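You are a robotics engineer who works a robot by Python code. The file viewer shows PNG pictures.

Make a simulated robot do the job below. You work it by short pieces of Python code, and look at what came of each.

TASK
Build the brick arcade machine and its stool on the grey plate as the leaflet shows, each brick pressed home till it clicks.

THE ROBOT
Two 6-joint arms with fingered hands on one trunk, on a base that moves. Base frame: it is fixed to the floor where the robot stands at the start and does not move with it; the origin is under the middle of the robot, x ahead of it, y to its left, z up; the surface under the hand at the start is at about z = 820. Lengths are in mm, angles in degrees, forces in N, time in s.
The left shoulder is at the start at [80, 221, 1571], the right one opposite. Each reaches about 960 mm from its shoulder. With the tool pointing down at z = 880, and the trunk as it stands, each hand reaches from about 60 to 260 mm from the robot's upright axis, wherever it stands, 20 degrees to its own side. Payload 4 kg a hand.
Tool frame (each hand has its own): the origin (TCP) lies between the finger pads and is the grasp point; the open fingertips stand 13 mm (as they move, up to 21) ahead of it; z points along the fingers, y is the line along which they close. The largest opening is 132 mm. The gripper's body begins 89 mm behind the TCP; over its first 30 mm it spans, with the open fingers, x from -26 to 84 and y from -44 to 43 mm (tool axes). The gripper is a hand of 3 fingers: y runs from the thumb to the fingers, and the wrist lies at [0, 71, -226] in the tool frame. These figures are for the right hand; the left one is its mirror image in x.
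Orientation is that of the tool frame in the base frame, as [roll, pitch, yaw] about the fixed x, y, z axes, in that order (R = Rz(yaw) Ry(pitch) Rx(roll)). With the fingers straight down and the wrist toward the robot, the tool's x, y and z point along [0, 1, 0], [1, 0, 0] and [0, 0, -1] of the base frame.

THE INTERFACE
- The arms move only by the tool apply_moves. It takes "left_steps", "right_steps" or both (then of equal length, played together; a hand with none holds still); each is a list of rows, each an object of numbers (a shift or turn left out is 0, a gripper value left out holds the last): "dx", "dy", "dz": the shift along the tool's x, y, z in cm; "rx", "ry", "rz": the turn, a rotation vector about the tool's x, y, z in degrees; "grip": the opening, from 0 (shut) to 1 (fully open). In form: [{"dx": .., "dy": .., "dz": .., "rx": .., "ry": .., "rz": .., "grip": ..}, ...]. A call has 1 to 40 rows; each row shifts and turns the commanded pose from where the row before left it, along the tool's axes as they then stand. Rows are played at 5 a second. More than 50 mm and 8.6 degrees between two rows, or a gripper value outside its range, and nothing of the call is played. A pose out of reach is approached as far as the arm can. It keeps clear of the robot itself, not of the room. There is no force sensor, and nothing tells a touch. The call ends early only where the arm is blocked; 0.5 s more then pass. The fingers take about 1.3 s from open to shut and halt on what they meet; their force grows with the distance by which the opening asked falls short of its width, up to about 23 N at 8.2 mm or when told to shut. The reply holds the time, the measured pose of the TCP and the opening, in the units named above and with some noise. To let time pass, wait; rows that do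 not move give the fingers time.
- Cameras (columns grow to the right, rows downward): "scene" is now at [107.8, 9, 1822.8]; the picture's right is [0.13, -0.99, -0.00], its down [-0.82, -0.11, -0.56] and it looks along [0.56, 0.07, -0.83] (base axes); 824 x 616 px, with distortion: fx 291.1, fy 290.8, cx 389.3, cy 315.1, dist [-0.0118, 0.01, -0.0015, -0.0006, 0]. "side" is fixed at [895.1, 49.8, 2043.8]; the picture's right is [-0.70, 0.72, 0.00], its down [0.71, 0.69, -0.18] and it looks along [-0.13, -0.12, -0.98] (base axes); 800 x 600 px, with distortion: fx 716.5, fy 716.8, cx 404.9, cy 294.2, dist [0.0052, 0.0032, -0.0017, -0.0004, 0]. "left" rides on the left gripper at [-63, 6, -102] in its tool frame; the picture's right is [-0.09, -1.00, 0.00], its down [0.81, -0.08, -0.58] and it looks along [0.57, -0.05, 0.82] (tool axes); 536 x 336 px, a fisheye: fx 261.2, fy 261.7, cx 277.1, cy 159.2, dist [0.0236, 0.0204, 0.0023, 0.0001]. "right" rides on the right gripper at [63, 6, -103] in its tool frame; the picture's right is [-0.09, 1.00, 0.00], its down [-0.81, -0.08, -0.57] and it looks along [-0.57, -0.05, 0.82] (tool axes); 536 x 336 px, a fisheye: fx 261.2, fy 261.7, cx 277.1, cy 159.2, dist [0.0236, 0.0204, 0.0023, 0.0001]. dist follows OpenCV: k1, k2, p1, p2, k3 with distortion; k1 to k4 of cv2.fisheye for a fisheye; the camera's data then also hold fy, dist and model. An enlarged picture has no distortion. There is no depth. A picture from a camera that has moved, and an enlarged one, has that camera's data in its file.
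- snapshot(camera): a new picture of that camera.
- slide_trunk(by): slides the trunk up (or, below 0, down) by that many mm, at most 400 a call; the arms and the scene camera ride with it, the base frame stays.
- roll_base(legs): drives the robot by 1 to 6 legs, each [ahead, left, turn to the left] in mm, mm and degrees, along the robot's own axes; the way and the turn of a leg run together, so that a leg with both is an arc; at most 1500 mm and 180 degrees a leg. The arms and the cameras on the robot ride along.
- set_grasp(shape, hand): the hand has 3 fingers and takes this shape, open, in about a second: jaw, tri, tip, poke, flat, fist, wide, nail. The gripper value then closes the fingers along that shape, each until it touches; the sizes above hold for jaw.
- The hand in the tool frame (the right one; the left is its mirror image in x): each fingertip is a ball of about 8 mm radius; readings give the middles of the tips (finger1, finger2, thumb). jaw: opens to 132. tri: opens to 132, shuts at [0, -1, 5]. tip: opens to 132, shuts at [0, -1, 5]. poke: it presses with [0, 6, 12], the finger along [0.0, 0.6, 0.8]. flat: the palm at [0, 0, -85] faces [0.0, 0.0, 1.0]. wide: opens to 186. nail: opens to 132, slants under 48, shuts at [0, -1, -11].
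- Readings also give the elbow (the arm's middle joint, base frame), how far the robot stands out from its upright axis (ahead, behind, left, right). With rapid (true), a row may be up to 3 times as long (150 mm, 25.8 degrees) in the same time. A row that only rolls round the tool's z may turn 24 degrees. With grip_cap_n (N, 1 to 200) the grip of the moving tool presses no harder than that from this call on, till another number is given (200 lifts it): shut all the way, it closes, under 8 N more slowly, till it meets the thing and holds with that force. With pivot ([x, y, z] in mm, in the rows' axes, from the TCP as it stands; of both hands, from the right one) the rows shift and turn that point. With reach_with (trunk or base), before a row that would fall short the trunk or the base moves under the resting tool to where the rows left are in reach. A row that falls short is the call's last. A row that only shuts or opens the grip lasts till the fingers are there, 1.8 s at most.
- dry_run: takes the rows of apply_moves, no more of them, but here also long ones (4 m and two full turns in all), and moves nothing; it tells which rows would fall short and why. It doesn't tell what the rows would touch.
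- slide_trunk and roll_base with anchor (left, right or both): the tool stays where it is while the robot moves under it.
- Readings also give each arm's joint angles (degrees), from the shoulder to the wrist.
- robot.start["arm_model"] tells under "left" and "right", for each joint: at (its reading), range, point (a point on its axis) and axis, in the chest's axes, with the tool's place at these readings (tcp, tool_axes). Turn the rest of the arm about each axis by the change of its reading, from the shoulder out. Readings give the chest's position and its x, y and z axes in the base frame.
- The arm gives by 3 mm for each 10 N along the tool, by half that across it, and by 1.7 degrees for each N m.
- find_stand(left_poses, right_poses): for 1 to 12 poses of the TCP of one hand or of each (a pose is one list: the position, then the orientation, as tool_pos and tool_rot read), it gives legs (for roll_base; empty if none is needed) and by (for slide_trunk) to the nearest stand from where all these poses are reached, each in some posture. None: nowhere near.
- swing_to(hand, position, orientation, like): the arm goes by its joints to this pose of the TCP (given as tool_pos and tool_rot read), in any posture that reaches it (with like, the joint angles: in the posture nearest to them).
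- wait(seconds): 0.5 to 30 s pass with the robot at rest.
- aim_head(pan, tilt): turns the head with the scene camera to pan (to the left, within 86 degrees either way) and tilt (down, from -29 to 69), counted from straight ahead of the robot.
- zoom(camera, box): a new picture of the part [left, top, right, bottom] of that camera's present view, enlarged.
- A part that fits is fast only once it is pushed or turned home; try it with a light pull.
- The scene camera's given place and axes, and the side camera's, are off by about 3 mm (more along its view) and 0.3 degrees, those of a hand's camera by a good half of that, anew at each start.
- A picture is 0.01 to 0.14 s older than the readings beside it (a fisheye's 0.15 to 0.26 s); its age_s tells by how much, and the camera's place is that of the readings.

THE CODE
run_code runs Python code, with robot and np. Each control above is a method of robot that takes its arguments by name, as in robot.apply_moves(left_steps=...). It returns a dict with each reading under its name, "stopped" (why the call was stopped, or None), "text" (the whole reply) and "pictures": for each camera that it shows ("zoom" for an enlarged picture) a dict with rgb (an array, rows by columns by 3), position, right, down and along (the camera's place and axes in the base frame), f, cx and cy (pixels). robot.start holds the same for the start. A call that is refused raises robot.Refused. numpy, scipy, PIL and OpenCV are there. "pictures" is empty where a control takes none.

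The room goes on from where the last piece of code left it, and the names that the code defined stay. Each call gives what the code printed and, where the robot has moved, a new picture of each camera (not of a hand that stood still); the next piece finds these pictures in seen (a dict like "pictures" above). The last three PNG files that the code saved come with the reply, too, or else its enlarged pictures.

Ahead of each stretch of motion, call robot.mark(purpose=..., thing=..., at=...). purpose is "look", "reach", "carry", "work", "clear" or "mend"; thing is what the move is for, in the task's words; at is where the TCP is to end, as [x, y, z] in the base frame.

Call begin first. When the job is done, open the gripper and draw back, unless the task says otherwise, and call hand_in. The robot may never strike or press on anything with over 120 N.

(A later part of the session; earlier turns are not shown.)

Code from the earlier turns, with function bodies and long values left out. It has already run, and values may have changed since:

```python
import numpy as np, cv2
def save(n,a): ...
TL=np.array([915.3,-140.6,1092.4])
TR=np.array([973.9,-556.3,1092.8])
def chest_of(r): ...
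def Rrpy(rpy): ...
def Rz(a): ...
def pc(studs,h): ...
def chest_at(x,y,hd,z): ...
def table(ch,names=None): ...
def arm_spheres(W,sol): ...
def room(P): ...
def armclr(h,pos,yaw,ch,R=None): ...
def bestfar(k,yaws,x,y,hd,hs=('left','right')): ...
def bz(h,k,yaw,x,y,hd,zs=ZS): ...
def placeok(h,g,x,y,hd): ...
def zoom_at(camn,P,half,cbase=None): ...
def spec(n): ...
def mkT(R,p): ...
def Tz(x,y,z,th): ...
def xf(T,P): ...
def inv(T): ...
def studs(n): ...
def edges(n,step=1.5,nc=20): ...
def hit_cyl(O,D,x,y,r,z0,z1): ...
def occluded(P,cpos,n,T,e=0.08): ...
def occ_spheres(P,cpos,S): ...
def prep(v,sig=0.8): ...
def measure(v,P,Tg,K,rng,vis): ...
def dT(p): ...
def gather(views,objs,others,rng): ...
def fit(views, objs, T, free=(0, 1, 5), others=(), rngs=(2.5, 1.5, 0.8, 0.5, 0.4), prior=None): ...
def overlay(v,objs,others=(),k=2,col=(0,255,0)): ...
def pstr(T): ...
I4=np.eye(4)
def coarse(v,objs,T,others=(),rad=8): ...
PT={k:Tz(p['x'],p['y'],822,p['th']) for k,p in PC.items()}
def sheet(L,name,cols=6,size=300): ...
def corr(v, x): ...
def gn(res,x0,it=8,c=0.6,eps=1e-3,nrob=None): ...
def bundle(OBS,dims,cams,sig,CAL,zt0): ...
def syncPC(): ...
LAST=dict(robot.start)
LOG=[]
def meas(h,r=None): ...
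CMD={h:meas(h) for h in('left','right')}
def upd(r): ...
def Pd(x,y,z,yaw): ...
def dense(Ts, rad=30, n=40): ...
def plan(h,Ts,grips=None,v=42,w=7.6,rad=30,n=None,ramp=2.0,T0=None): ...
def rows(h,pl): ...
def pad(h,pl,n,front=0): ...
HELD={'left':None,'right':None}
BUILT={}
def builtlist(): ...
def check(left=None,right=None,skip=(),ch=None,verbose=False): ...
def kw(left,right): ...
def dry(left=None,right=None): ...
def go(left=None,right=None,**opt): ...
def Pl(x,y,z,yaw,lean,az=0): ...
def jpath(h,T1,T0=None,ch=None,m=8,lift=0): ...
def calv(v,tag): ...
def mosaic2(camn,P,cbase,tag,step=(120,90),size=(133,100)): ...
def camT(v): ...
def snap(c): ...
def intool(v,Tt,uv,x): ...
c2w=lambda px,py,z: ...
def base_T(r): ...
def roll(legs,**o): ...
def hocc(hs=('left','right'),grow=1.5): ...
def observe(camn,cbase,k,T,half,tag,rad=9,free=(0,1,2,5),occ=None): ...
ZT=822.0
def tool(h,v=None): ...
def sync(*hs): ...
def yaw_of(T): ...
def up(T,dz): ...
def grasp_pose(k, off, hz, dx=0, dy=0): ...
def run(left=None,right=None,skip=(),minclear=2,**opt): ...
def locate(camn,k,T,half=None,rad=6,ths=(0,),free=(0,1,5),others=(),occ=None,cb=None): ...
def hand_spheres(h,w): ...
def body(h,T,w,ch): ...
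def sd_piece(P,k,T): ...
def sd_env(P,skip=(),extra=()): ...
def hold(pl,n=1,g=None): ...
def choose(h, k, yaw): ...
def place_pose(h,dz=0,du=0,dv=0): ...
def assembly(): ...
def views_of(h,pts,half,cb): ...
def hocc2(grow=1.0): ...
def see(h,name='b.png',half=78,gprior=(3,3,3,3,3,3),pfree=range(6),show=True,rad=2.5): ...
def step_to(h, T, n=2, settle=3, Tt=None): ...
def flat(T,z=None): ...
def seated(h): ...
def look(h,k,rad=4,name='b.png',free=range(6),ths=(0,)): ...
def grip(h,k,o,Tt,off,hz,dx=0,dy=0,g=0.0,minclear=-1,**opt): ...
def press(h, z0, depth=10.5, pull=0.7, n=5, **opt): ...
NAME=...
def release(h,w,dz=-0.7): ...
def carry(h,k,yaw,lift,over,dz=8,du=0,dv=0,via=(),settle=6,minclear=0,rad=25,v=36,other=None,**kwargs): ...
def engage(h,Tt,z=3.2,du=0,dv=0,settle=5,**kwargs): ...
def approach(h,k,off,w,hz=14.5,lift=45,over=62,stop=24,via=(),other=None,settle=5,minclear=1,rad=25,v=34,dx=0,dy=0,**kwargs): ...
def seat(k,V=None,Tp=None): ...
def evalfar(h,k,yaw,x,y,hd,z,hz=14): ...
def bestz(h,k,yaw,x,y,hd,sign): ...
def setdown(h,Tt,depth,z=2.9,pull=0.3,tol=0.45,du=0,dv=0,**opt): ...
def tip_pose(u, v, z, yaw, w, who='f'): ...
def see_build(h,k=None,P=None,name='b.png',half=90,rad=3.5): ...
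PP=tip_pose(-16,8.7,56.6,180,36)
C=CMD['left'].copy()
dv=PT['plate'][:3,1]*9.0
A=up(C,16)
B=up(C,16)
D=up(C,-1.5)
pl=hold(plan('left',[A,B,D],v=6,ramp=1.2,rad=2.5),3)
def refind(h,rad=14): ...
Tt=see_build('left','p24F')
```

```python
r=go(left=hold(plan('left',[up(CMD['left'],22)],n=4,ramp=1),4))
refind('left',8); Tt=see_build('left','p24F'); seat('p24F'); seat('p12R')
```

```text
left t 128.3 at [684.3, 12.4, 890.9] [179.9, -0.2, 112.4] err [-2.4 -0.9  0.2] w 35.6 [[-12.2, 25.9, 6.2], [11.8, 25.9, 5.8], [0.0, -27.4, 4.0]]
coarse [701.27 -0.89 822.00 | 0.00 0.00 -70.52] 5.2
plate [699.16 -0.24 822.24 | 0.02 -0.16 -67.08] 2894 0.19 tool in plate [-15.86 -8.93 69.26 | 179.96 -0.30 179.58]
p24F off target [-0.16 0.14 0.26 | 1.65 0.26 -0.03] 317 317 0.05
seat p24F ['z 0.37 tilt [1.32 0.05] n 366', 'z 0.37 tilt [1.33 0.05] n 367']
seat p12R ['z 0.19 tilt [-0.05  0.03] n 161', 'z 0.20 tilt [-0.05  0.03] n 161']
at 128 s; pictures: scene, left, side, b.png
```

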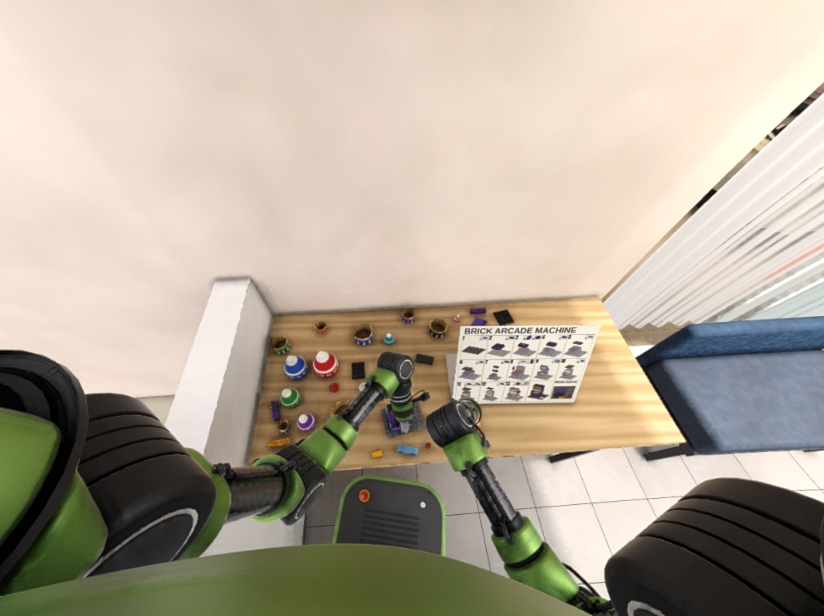

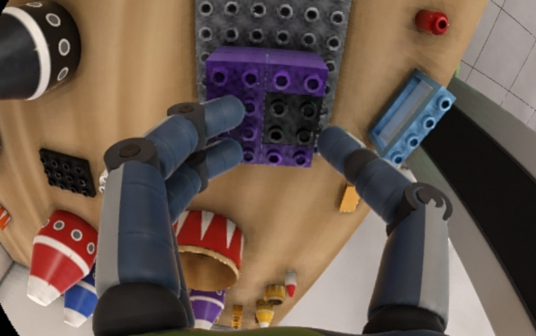

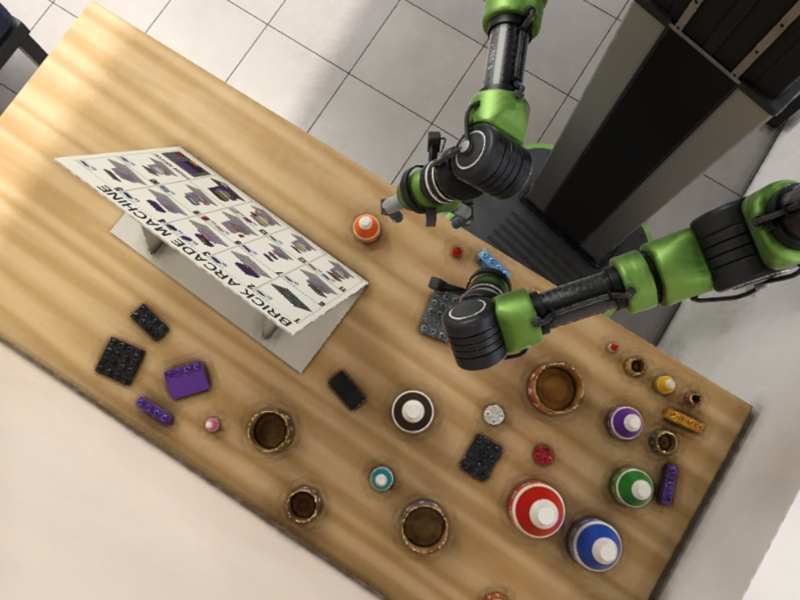

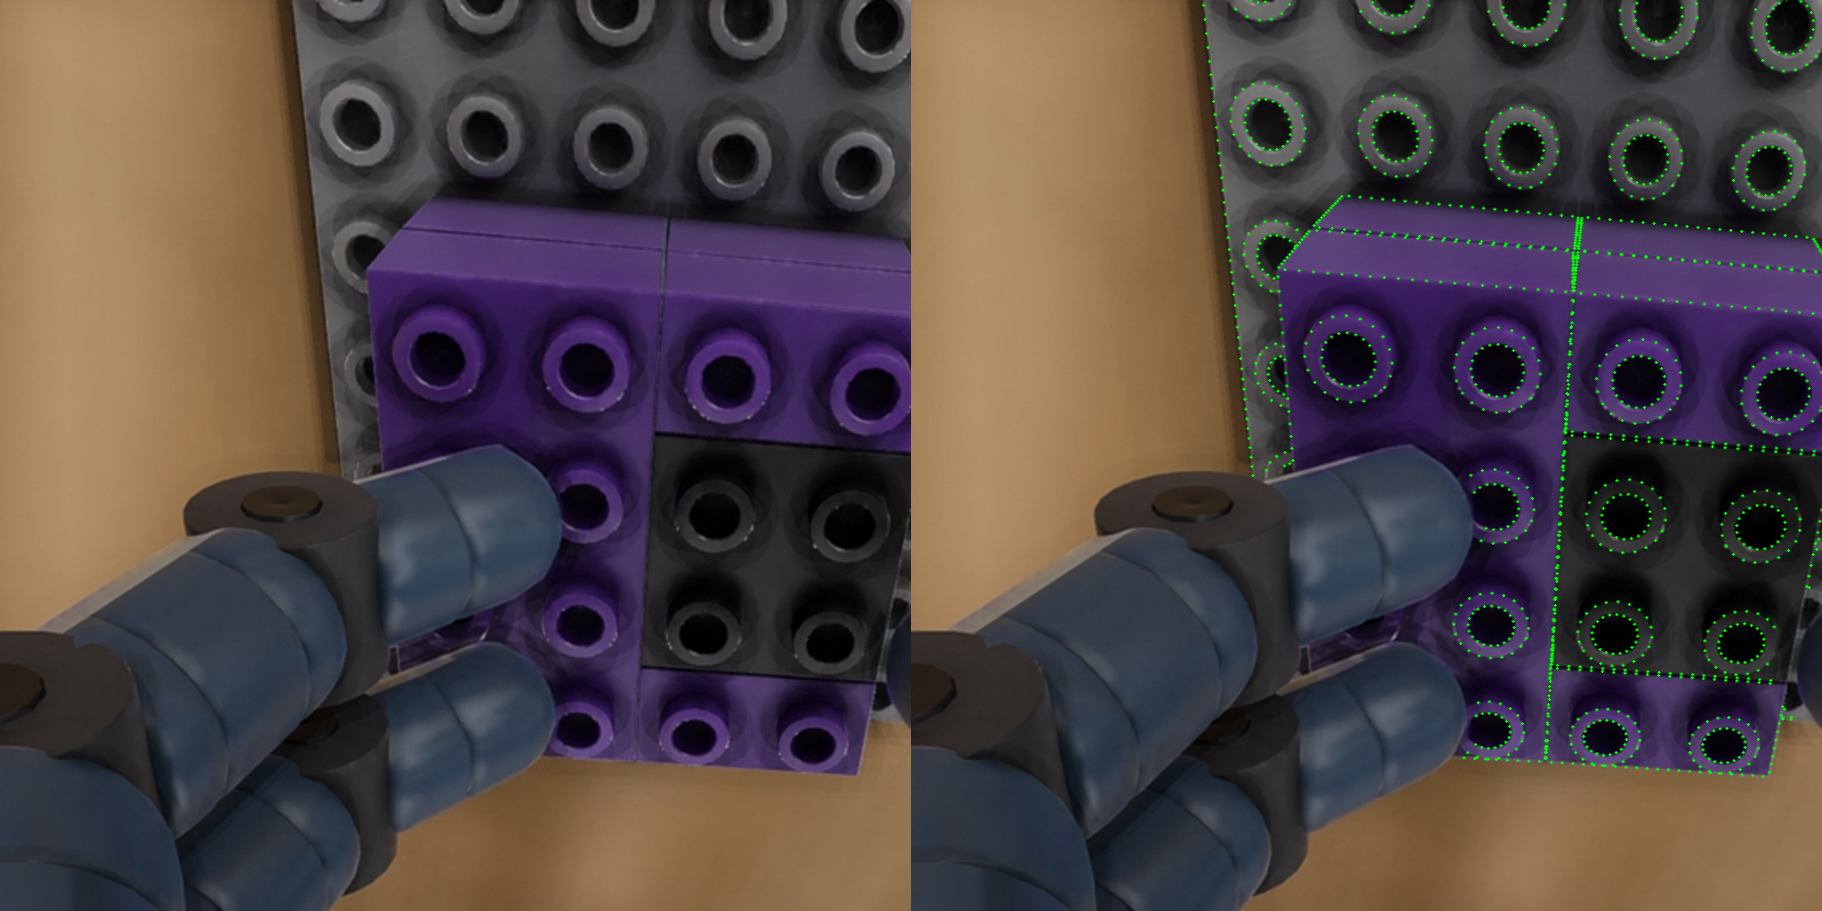

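```python
for l in LOG[-9:]:
    print(l['time_s'],l['left_tool_pos'],l['left_tool_rot'],l['left_joint angles'],l['chest position'],l['chest axes'][0],l['robot x, y, heading'])
z=zoom_at('left',xf(PT['plate'],[16,16,25.6]),30); z2_=zoom_at('right',xf(PT['plate'],[0,16,25.6]),35)
save('b.png',np.hstack([cv2.resize(z['rgb'],None,fx=1.6,fy=1.6),cv2.resize(z2_['rgb'],None,fx=1.6,fy=1.6)]))
```

```text
108.8 [712.0, 22.7, 874.6] [179.7, -0.5, -157.8] [-25.9, -9.3, 0.0, 89.7, 32.5, -53.7, 124.8] [331.4, -0.7, 1571.3] [1.0, 0.0029, -0.0009] [332.2, -0.2, 0.3]
110.7 [708.9, 22.2, 869.2] [179.3, 0.0, -157.8] [-26.6, -9.2, 0.0, 88.8, 31.8, -52.6, 125.1] [331.1, -0.7, 1571.3] [1.0, 0.0029, -0.0008] [332.1, -0.2, 0.3]
113.8 [710.2, 21.9, 866.4] [179.4, 0.0, -157.8] [-26.6, -9.0, 0.0, 88.0, 32.2, -52.0, 124.6] [331.6, -0.7, 1571.2] [1.0, 0.0029, -0.001] [332.2, -0.2, 0.3]
115.9 [711.4, 19.7, 862.7] [179.3, 5.8, -157.8] [-30.1, -10.7, 0.0, 88.8, 27.1, -46.1, 126.7] [328.7, 0.1, 1571.8] [1.0, 0.003, 0.0006] [332.2, -0.1, 0.3]
117.6 [710.2, 19.1, 862.1] [179.2, 5.5, -157.8] [-30.2, -10.9, 0.0, 89.0, 27.1, -46.1, 126.9] [330.7, -0.4, 1571.5] [1.0, 0.0029, -0.0008] [332.1, -0.2, 0.3]
121.9 [678.1, 10.2, 890.7] [180.0, 0.3, 112.4] [-29.0, 1.1, 0.0, 81.7, 31.8, -107.5, 54.1] [331.2, -0.7, 1571.6] [1.0, 0.0029, -0.0011] [332.2, -0.2, 0.3]
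124.3 [679.0, 9.2, 881.9] [178.4, 0.0, 112.5] [-29.8, 1.3, 0.0, 80.1, 30.6, -105.1, 53.9] [327.9, 1.5, 1572.1] [1.0, 0.0029, 0.0013] [332.1, -0.2, 0.3]
126.7 [689.5, 13.3, 877.9] [178.4, 0.0, 112.7] [-28.6, 2.5, 0.0, 78.3, 30.0, -105.0, 52.8] [329.7, 1.2, 1570.3] [1.0, 0.003, -0.0003] [332.2, -0.1, 0.3]
128.3 [684.3, 12.4, 890.9] [179.9, -0.2, 112.4] [-28.5, 2.0, 0.0, 80.7, 31.3, -107.9, 53.9] [330.9, -0.4, 1570.8] [1.0, 0.0029, -0.0011] [332.1, -0.2, 0.3]
at 128 s; pictures: b.png
```

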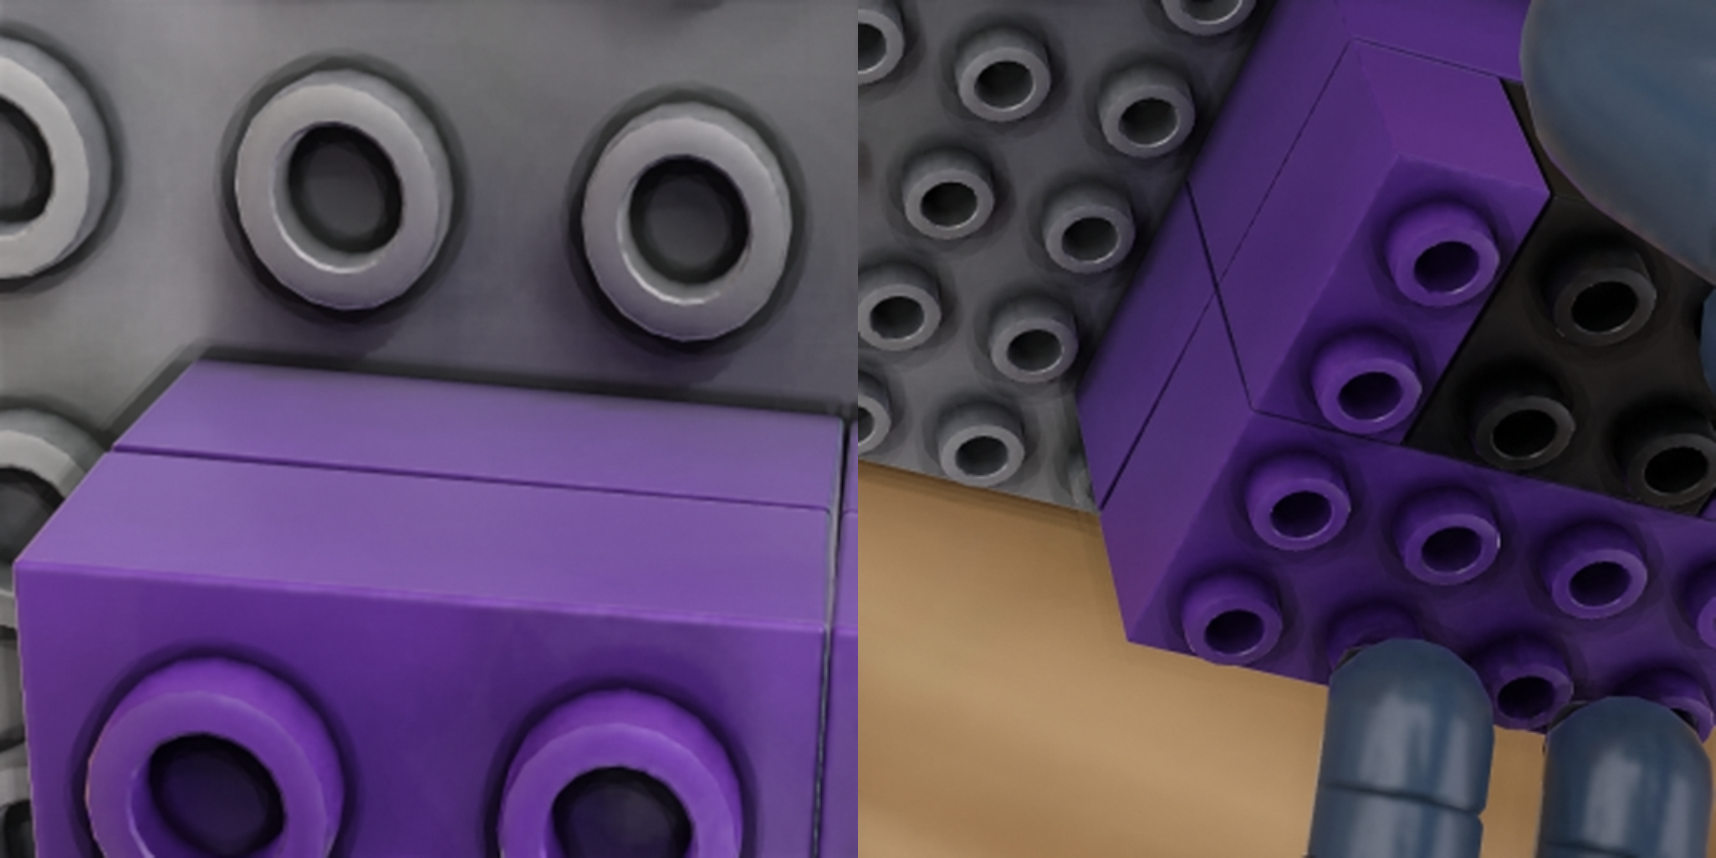

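```python
CMD['left']=Tt; PP=tip_pose(-16,17.2,55.4,180,36)
robot.mark(purpose='work',thing='purple 2x4 brick',at=PP[:3,3].round().tolist())
pl=hold(plan('left',[up(PP,2),up(PP,-17.5)],n=6,ramp=1.5,rad=1),3)
r=go(left=pl)
Tt=see_build('left','p24F'); seat('p24F')
```

```text
left t 130.7 at [684.3, 13.0, 878.0] [178.3, 0.3, 112.8] err [-0.3  1.9 12.9] w 35.2 [[-11.6, 23.6, 5.5], [12.3, 23.6, 5.2], [0.0, -27.4, 4.0]]
plate [698.43 1.99 822.46 | -0.03 -0.11 -67.07] 2552 0.17 tool in plate [-16.19 -8.96 56.02 | 178.37 0.36 179.77]
p24F off target [-0.09 0.05 -0.13 | -0.06 0.26 -0.02] 305 311 0.02
seat p24F ['z -0.05 tilt [-0.15  0.14] n 304', 'z -0.05 tilt [-0.14  0.14] n 304']
at 131 s; pictures: scene, left, side, b.png
```

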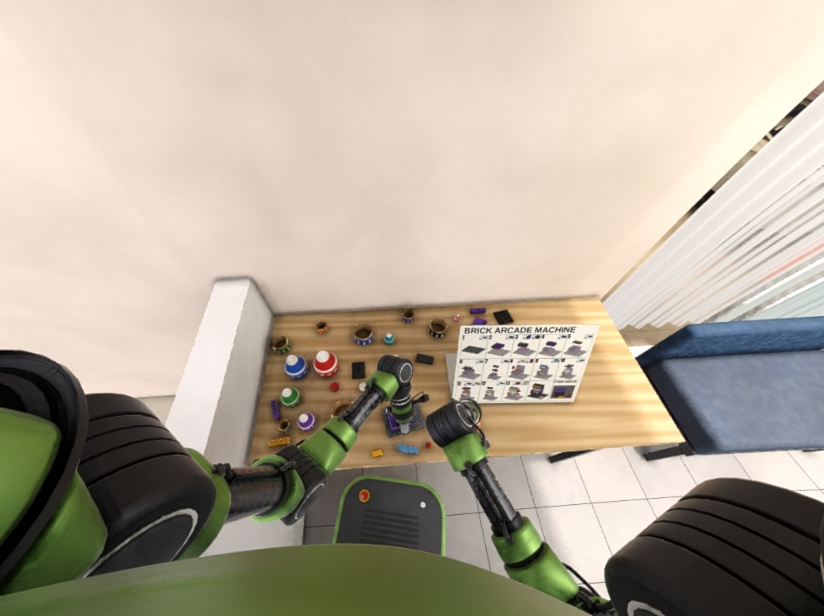

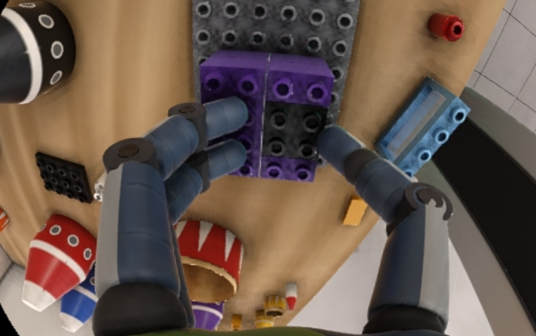

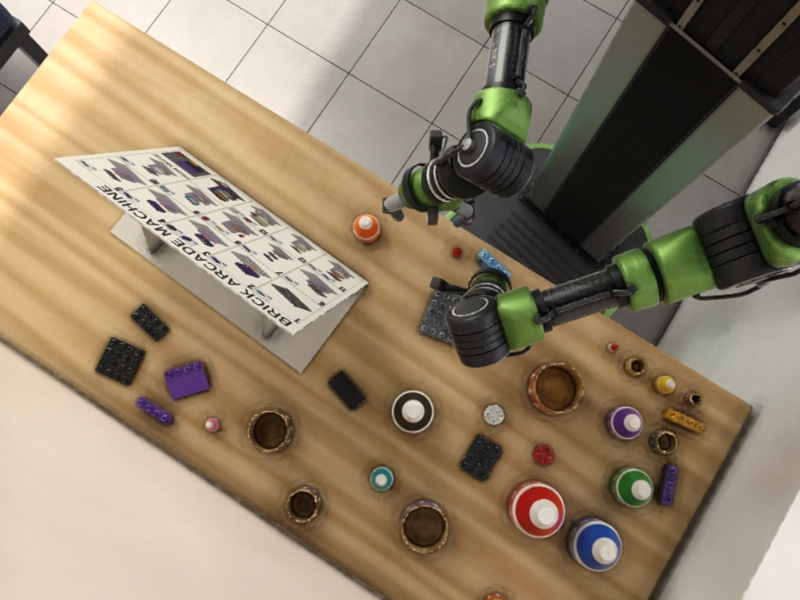

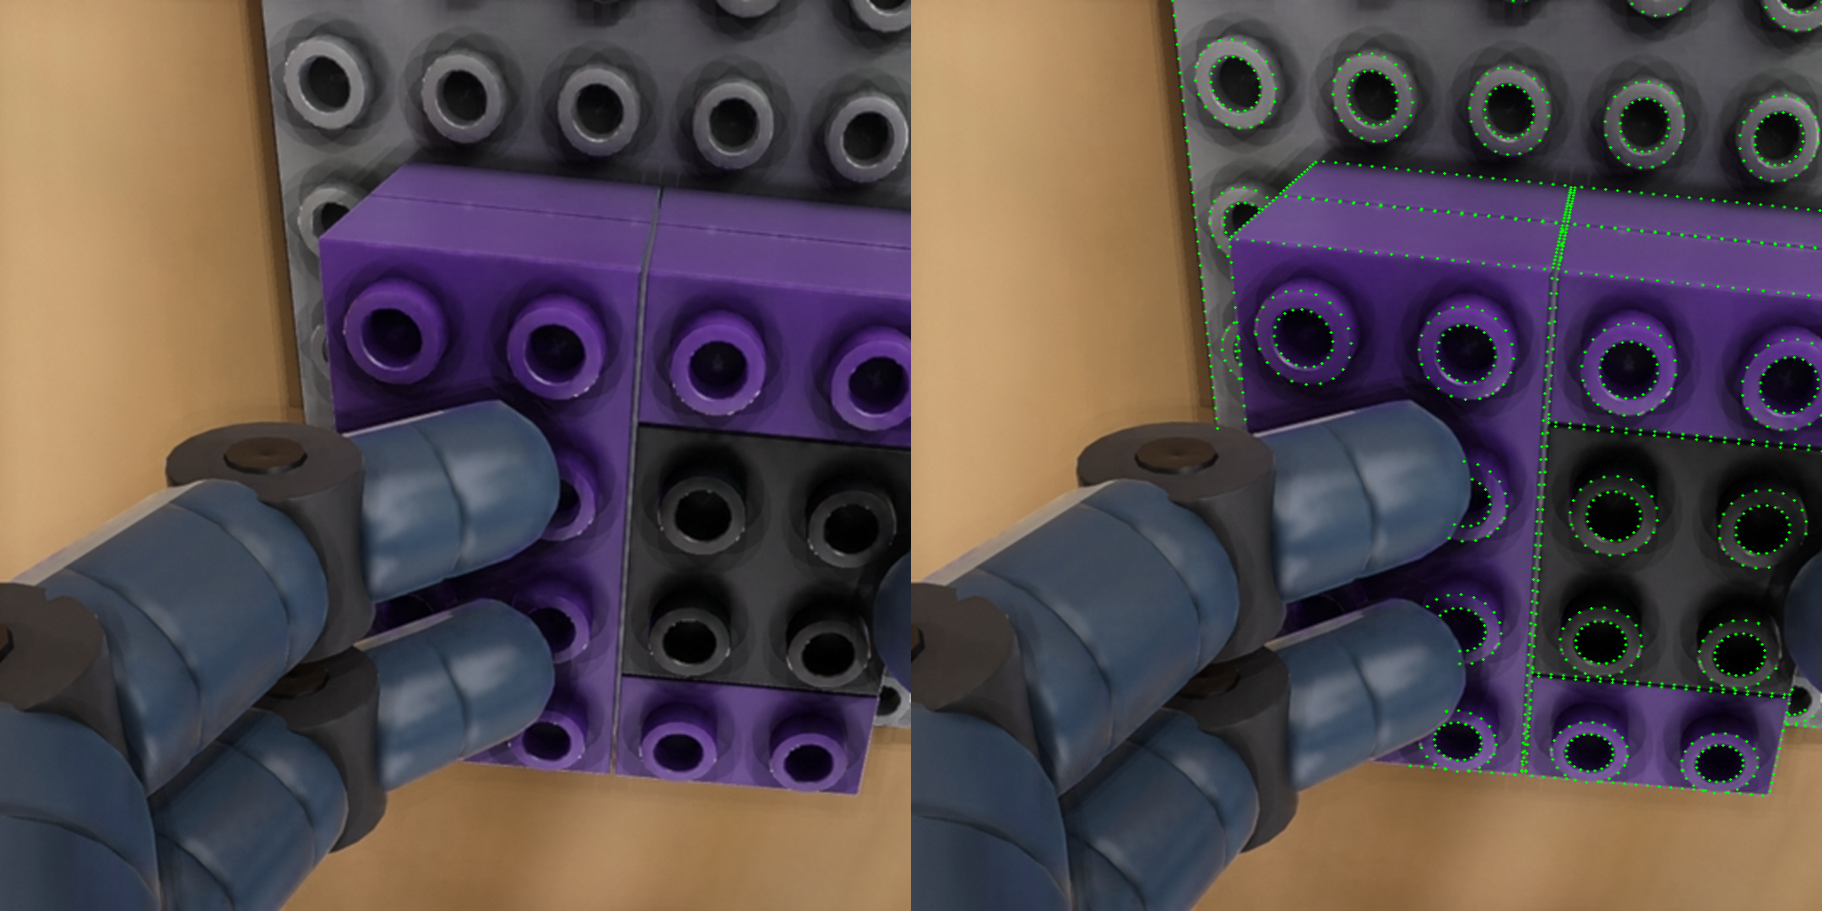

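```python
PT['plate']=flat(PT['plate'])
_e1=(TR-TL)/np.linalg.norm(TR-TL); RL=np.array([959.,-131.,822.]); RR=RL+_e1*420
def plate_d(P,A,B,C):
    e1=(B-A)/np.linalg.norm(B-A); v=C-A; v=v-(v@e1)*e1; e2=v/np.linalg.norm(v); n=np.cross(e1,e2); q=P-A; a=q@e1; b=q@e2; c=q@n
    return np.sqrt(np.maximum(np.maximum(-a,a-np.linalg.norm(B-A)),0)**2+np.maximum(np.maximum(-b,b-np.linalg.norm(v)),0)**2+c*c)-3
_room=room
def room(P):
    D=_room(P); D['strut']=plate_d(P,TL+_e1*65,TR-_e1*65,RL+_e1*65); return D
def along_roll(x,y,hd,z=None,n=6,CM=None):
    CM=CM or CMD; B0=base_T(LAST); x0,y0,h0=LAST['robot x, y, heading']; z=z or LAST['chest position'][2]; out=[]
    for t in np.linspace(0,1,n):
        p=(x0+(x-x0)*t,y0+(y-y0)*t,h0+(hd-h0)*t); D=Tz(p[0],p[1],0,p[2])@inv(B0)
        c=check([(D@CM['left'],None)],[(D@CM['right'],None)],ch=chest_at(*p,z)); out.append((c['left']['clear'][:3],c['right']['clear'][:3]))
    return min(o[0] for o in out),min(o[1] for o in out),{h:D@CM[h] for h in CM}
def gp_plate(k,off,hz=7.0,tilt=1.5,dx=0,dy=0):
    G=grasp_pose(k,off,hz,dx,dy); return G@mkT(Rrpy([-tilt,0,0]),[0,0,0])
G=gp_plate('k24',-90); print(pstr(G),xf(G,[[0,38,5],[0,-38,3.5]])[:,2]-ZT)
CMD['right']=tool('right')
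PL=Pd(650,175,975,165)
for st in[(510,30,0),(520,40,0),(500,20,5),(520,30,5),(490,0,10)]:
    a,b,CM=along_roll(*st,CM={'left':PL,'right':CMD['right']}); ch=chest_at(*st,1571)
    W=[Pd(960,-60,990,-150),Pd(1075,-200,985,-172),up(G,110),up(G,20),G]
    pr=plan('right',W,[None]*5,rad=70,T0=CM['right']); sv=CMD['left']; CMD['left']=CM['left']
    print(st,a,b,check(right=pr,ch=ch,skip=('k24',))); CMD['left']=sv
```

```text
[1077.59 -377.10 833.60 | 178.50 0.00 -179.24] [7.59300372 7.10304164]
(510, 30, 0) (63.4, 'doll5', 'fing') (-9.2, 'leaf', 'fing') {'right': {'n': 16, 'clear': (-13.5, 'leaf', 'fing', 0), 'margin': (19, 4), 'jump': 14, 'q': [14, 32, 27, -46, -57, -79]}, 'arms': 136}
(520, 40, 0) (53.8, 'doll5', 'fing') (-12.8, 'leaf', 'fing') {'right': {'n': 16, 'clear': (-14.7, 'leaf', 'fing', 0), 'margin': (20, 3), 'jump': 12, 'q': [15, 29, 32, -45, -58, -82]}, 'arms': 140}
(500, 20, 5) (55.8, 'doll5', 'fing') (-5.9, 'leaf', 'fing') {'right': {'n': 16, 'clear': (-9.4, 'leaf', 'fing', 0), 'margin': (19, 3), 'jump': 12, 'q': [19, 28, 34, -45, -59, -82]}, 'arms': 150}
(520, 30, 5) (44.8, 'doll5', 'fing') (1.2, 'leaf', 'fing') {'right': {'n': 16, 'clear': (-2.0, 'leaf', 'cam', 4), 'margin': (18, 4), 'jump': 11, 'q': [21, 23, 42, -44, -60, -86]}, 'arms': 155}
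(490, 0, 10) (66.8, 'doll5', 'fing') (4.1, 'leaf', 'fing') {'right': {'n': 16, 'clear': (2.2, 'leaf', 'cam', 4), 'margin': (17, 4), 'jump': 11, 'q': [23, 25, 39, -44, -61, -83]}, 'arms': 160}
at 131 s; pictures: none, as the robot has not moved
```

```python
def profile(h,pl,ch,w,skip=(),keys=('leaf','strut','wallB','wallL')):
    out={}
    for i,(T,g) in enumerate(pl):
        P,r,lab,q=body(h,T,w,ch); D=sd_env(P,tuple(skip)+tuple(BUILT))
        for k,d in D.items():
            for j in np.where(d-r<45)[0]:
                key=(k,lab[j]); out[key]=min(out.get(key,(1e9,)),(round(float(d[j]-r[j])),i))
    return out
PR=Pd(690,-50,990,-140)
for st in[(510,30,0),(520,40,0),(500,20,5),(490,0,10)]:
    a,b,CM=along_roll(*st,CM={'left':PL,'right':PR}); ch=chest_at(*st,1571)
    W=[Pd(1060,-50,990,-160),Pd(1100,-250,985,-176),up(G,110),up(G,20),G]
    pr=plan('right',W,[None]*5,rad=[90,70,40,5],T0=CM['right']); sv=CMD['left']; CMD['left']=CM['left']
    c=check(right=pr,ch=ch,skip=('k24',)); print(st,a,b,c['right']['margin'],c['right']['q'],c['arms'],profile('right',pr,ch,74,('k24',))); CMD['left']=sv
```

```text
(510, 30, 0) (63.4, 'doll5', 'fing') (48.6, 'leaf', 'fing') (15, 0) [14, 32, 27, -46, -57, -79] 87 {('strut', 'cam'): (12, 16), ('leaf', 'fore'): (31, 15), ('strut', 'fore'): (32, 15), ('k44', 'fing'): (22, 16), ('slope', 'fing'): (31, 16)}
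(520, 40, 0) (53.8, 'doll5', 'fing') (55.4, 'leaf', 'fing') (15, 0) [15, 29, 32, -45, -58, -82] 87 {('strut', 'cam'): (12, 16), ('leaf', 'fore'): (29, 15), ('strut', 'fore'): (30, 15), ('k44', 'fing'): (22, 16), ('slope', 'fing'): (31, 16)}
(500, 20, 5) (55.8, 'doll5', 'fing') (62.0, 'doll0', 'fing') (15, 0) [19, 28, 34, -45, -59, -82] 88 {('strut', 'cam'): (12, 16), ('leaf', 'fore'): (27, 15), ('strut', 'fore'): (28, 15), ('k44', 'fing'): (22, 16), ('slope', 'fing'): (31, 16)}
(490, 0, 10) (66.8, 'doll5', 'fing') (67.2, 'doll0', 'fing') (15, 0) [23, 25, 39, -44, -61, -83] 89 {('strut', 'cam'): (12, 17), ('leaf', 'fore'): (23, 17), ('strut', 'fore'): (24, 17), ('k44', 'fing'): (22, 17), ('slope', 'fing'): (31, 17)}
at 131 s; pictures: none, as the robot has not moved
```

```python
robot.mark(purpose='clear',thing='purple 2x4 brick',at=[650,175,975])
C=CMD['left']
pl=plan('left',[up(C,26)],n=4,ramp=1)+plan('left',[up(C,60),PL],[None,73/132],T0=up(C,26),rad=25,v=36,ramp=1)
pr=pad('right',plan('right',[PR],v=20,ramp=2),len(pl),front=len(pl)-7)
c=check(pl[4:],pr[4:]); print(c,dry(pl,pr)); assert c['arms']>30
go(pl,pr)
sync()
robot.mark(purpose='reach',thing='black 2x4 plate',at=[868,-20,990])
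r=roll([[178,30,0]]); print(r['stands out'])
```

```text
{'left': {'n': 9, 'clear': (25.3, 'p24F', 'fing', 0), 'margin': (2, 1), 'jump': 6, 'q': [5, -18, 113, 40, -107, 79]}, 'right': {'n': 9, 'clear': (97.3, 'doll2', 'fing', 0), 'margin': (16, 7), 'jump': 3, 'q': [-43, -8, 108, -41, -99, -94]}, 'arms': 64} ['every row is in reach']
left t 133.8 at [651.0, 177.0, 975.9] [-179.8, -0.2, 164.6] err [1.  2.  0.9] w 72.2 [[-11.8, 44.0, 4.6], [12.1, 44.6, 5.3], [-0.3, -44.6, 4.2]]
right t 133.8 at [692.7, -50.2, 989.4] [179.8, 0.0, -139.9] err [ 2.7 -0.2 -0.6] w 73.0 [[12.0, 44.9, 4.8], [-12.7, 45.5, 5.5], [-0.3, -46.1, 4.1]]
[514.6, 31.2, 0.5] 136.0
left [832.1, 209.2, 974.2] [-180.0, -0.5, 164.7] cmd [831.59 210.35 975.60 | -179.93 -0.36 164.90]
right [874.8, -17.5, 989.0] [179.6, -0.1, -139.6] cmd [877.08 -17.52 989.09 | 179.70 0.02 -139.74]
[422.0, 290.0, 303.0, 321.0]
at 136 s; pictures: scene, right, left, side
```

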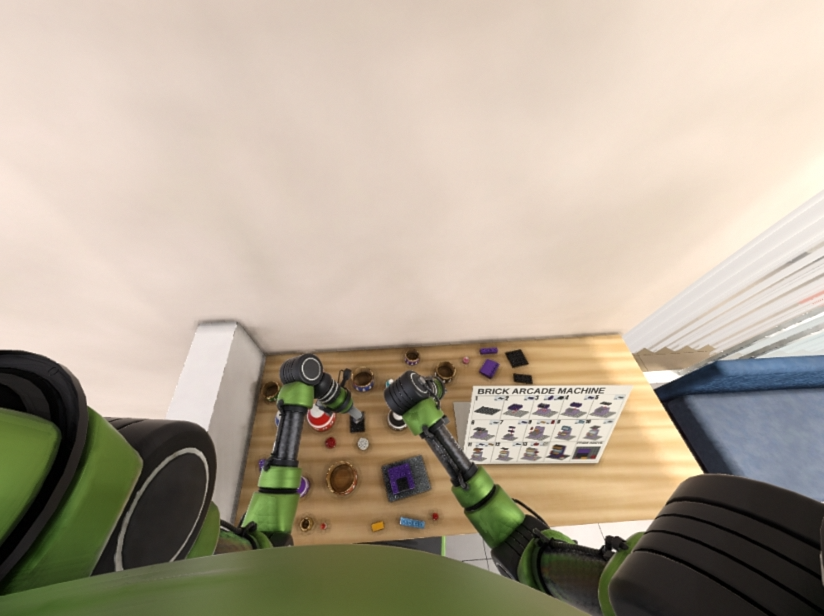

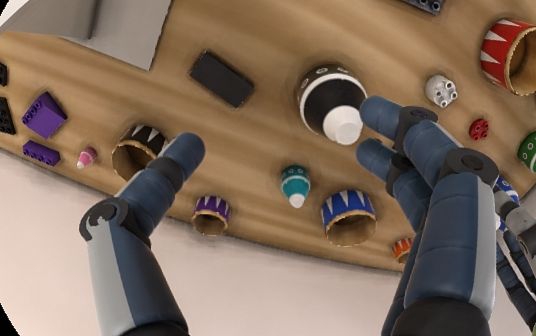

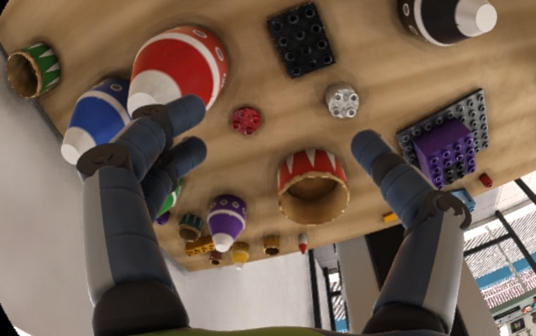

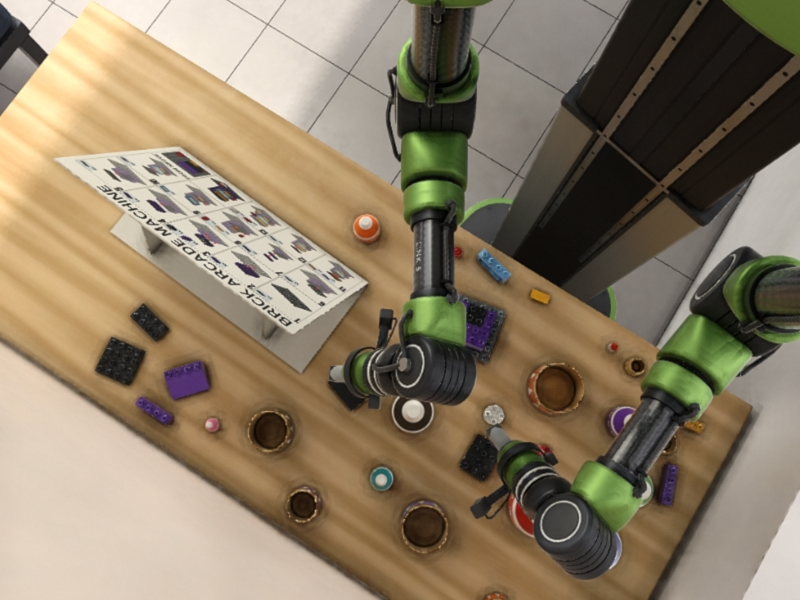

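```python
G=gp_plate('k24',-90)
W=[Pd(1060,-50,990,-160),Pd(1100,-250,985,-176),up(G,110),up(G,28)]
pr=hold(plan('right',W,[None,74/132,None,None],rad=[90,70,40],v=38,ramp=3),5)
print(profile('right',pr,chest_of(LAST),74,('k24',)))
robot.mark(purpose='reach',thing=NAME['k24'],at=G[:3,3].round().tolist())
r=run(right=pr,minclear=8)
o,Tt=look('right','k24',rad=6)
```

```text
{('strut', 'cam'): (16, 18), ('leaf', 'fore'): (34, 18), ('strut', 'fore'): (35, 18), ('k44', 'fing'): (34, 18), ('slope', 'fing'): (41, 18)}
{'right': {'n': 24, 'clear': (16.5, 'strut', 'cam', 18), 'margin': (16, 0), 'jump': 9, 'q': [15, 26, 42, -42, -64, -87]}, 'arms': 89} 
right t 141.2 at [1075.2, -375.2, 860.7] [178.5, -0.3, -179.2] err [-2.4  1.9 -0.9] w 73.1 [[12.0, 44.9, 4.8], [-12.7, 45.5, 5.5], [-0.3, -46.1, 4.1]]
k24 [1078.07 -376.63 821.73 | -0.23 0.30 -89.16] was [1077.60 -377.70 822.00 | 0.00 0.00 -89.24] s 7.8 499 499 0.01 | in tool [-2.32 -2.87 39.76 | -179.96 1.36 -90.19]
at 141 s; pictures: scene, right, side, b.png
```

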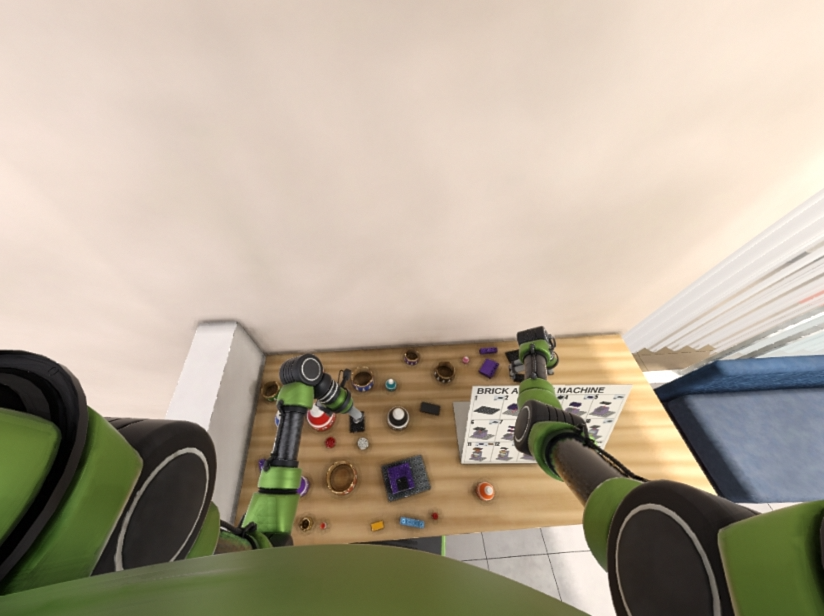

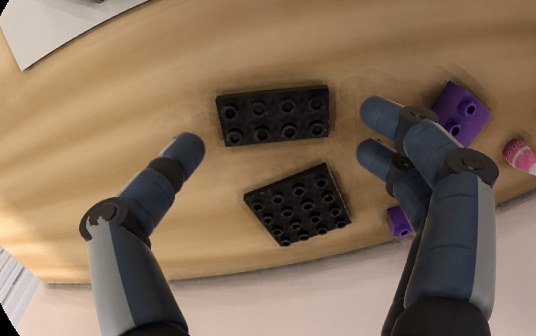

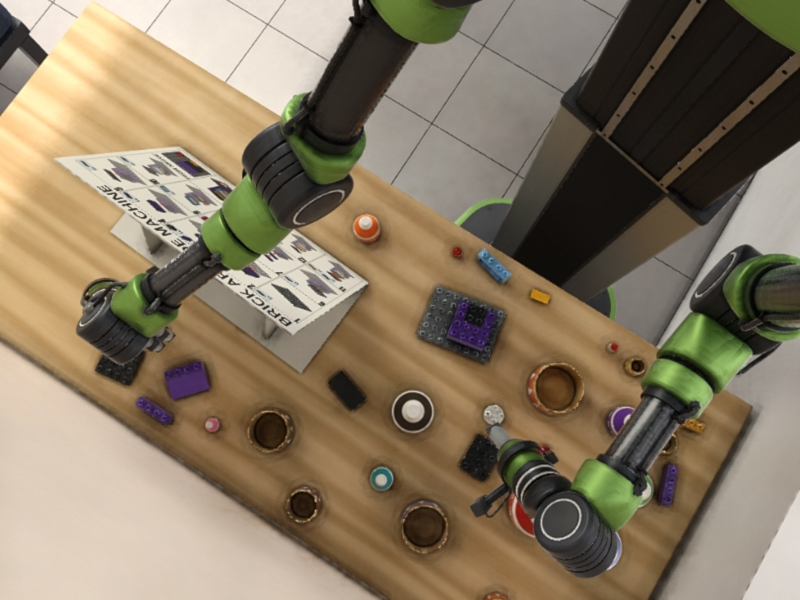

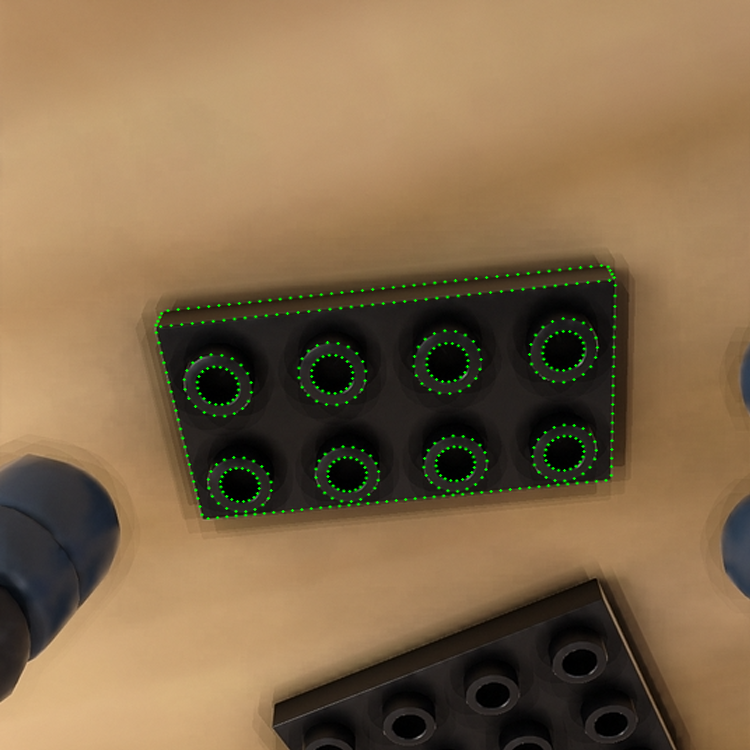

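```python
import inspect, time
o,Tt=look('right','k24')
save('c.png',robot.snapshot(camera='scene')['pictures']['scene']['rgb'])
save('d.png',robot.snapshot(camera='side')['pictures']['side']['rgb'])
```

```text
k24 [1078.03 -376.62 821.85 | -0.29 0.34 -89.14] was [1077.60 -377.70 822.00 | 0.00 0.00 -89.24] s 7.7 499 499 0.02 | in tool [-2.28 -2.85 39.64 | 179.99 1.31 -90.21]
at 141 s; pictures: b.png, c.png, d.png
```

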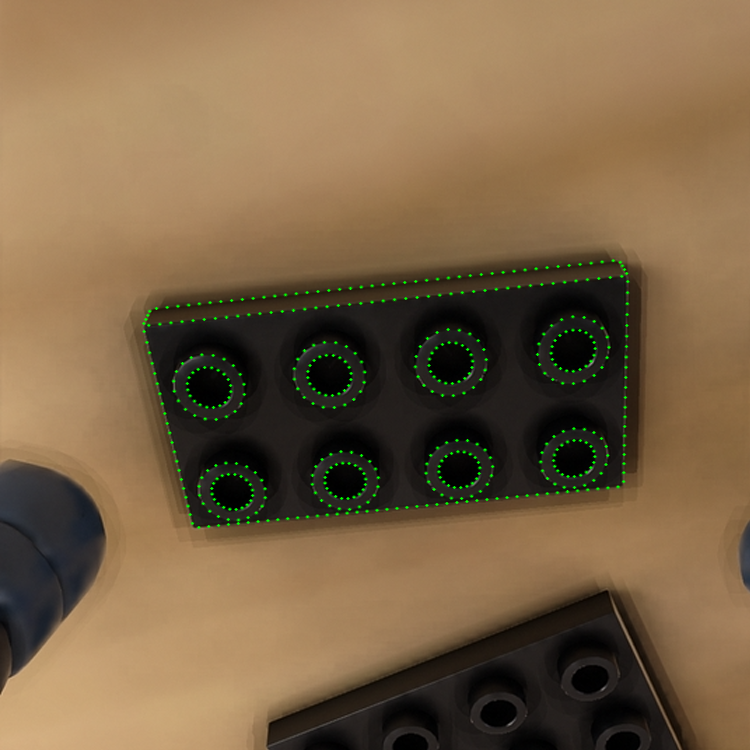

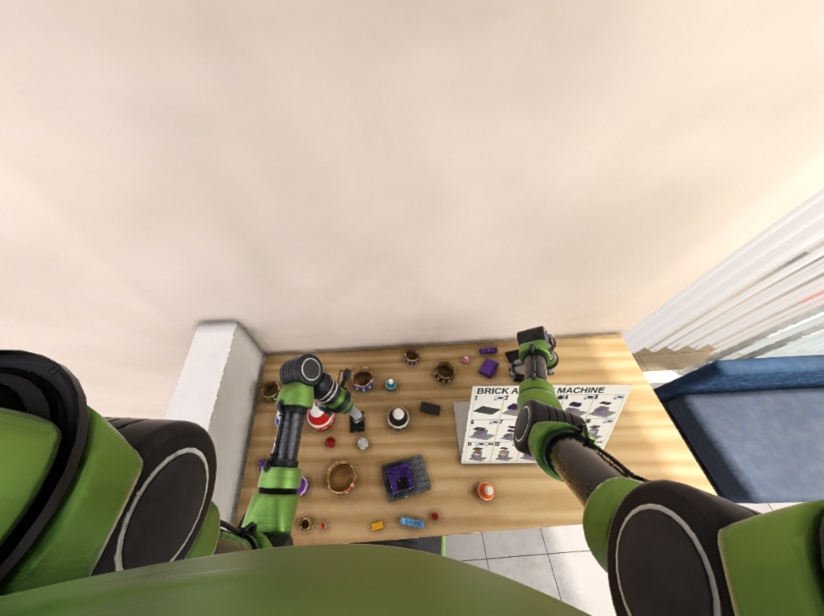

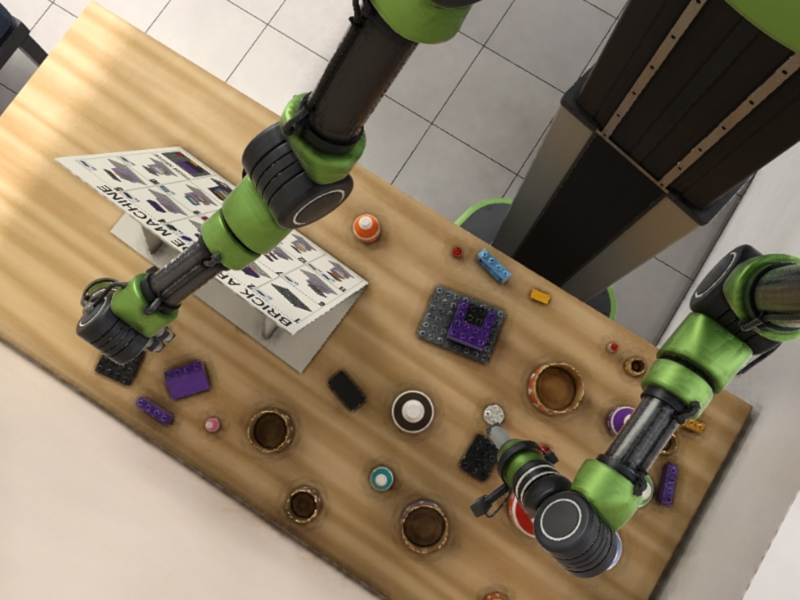

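```python
def grip_flat(h,k,o,Tt,off,hz=7.3,tilt=1.5,dx=0,dy=0,g=0.0,minclear=-2.5,**opt):
    PT[k]=flat(o['T'],o['T'][2,3]); CMD[h]=Tt; G=gp_plate(k,off,hz,tilt,dx,dy)
    pl=hold(plan(h,[G],v=11,ramp=2),2); pl+=[(G,g),(G,None)]
    w0=LAST[h+'_gripper_width']; c=check(**{h:[(T,w0/132) for T,_ in pl]},skip=(k,)); print(c)
    if c[h]['clear'][0]<minclear: raise RuntimeError('too near')
    robot.mark(purpose='reach',thing=NAME[k],at=G[:3,3].round().tolist())
    r=go(**{h:pl},**opt); o,Tt=look(h,k,rad=3); HELD[h]=(k,inv(Tt)@o['T']); CMD[h]=Tt; return o
print(list(_room(np.array([[1000,0,900.]])).keys()))
o=grip_flat('right','k24',o,Tt,-90,hz=7.3,dy=-0.7,grip_cap_n=200)
```

```text
['wallB', 'wallL', 'leaf']
{'right': {'n': 9, 'clear': (12.6, 'strut', 'cam', 4), 'margin': (23, 4), 'jump': 5, 'q': [14, 33, 25, -47, -56, -78]}, 'arms': 354}
right t 144.2 at [1078.1, -379.8, 835.1] [178.8, 0.4, -178.8] err [ 0.1 -3.1  1.4] w 55.8 [[11.9, 36.5, 5.0], [-12.1, 35.5, 4.9], [-0.2, -36.9, 4.6]]
k24 [1079.67 -379.32 821.41 | -0.14 0.05 -89.05] was [1078.03 -376.62 821.85 | 0.00 0.00 -89.14] s 7.4 441 450 0.01 | in tool [-0.05 0.37 13.51 | 179.59 1.11 -89.73]
at 144 s; pictures: scene, right, side, b.png
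```

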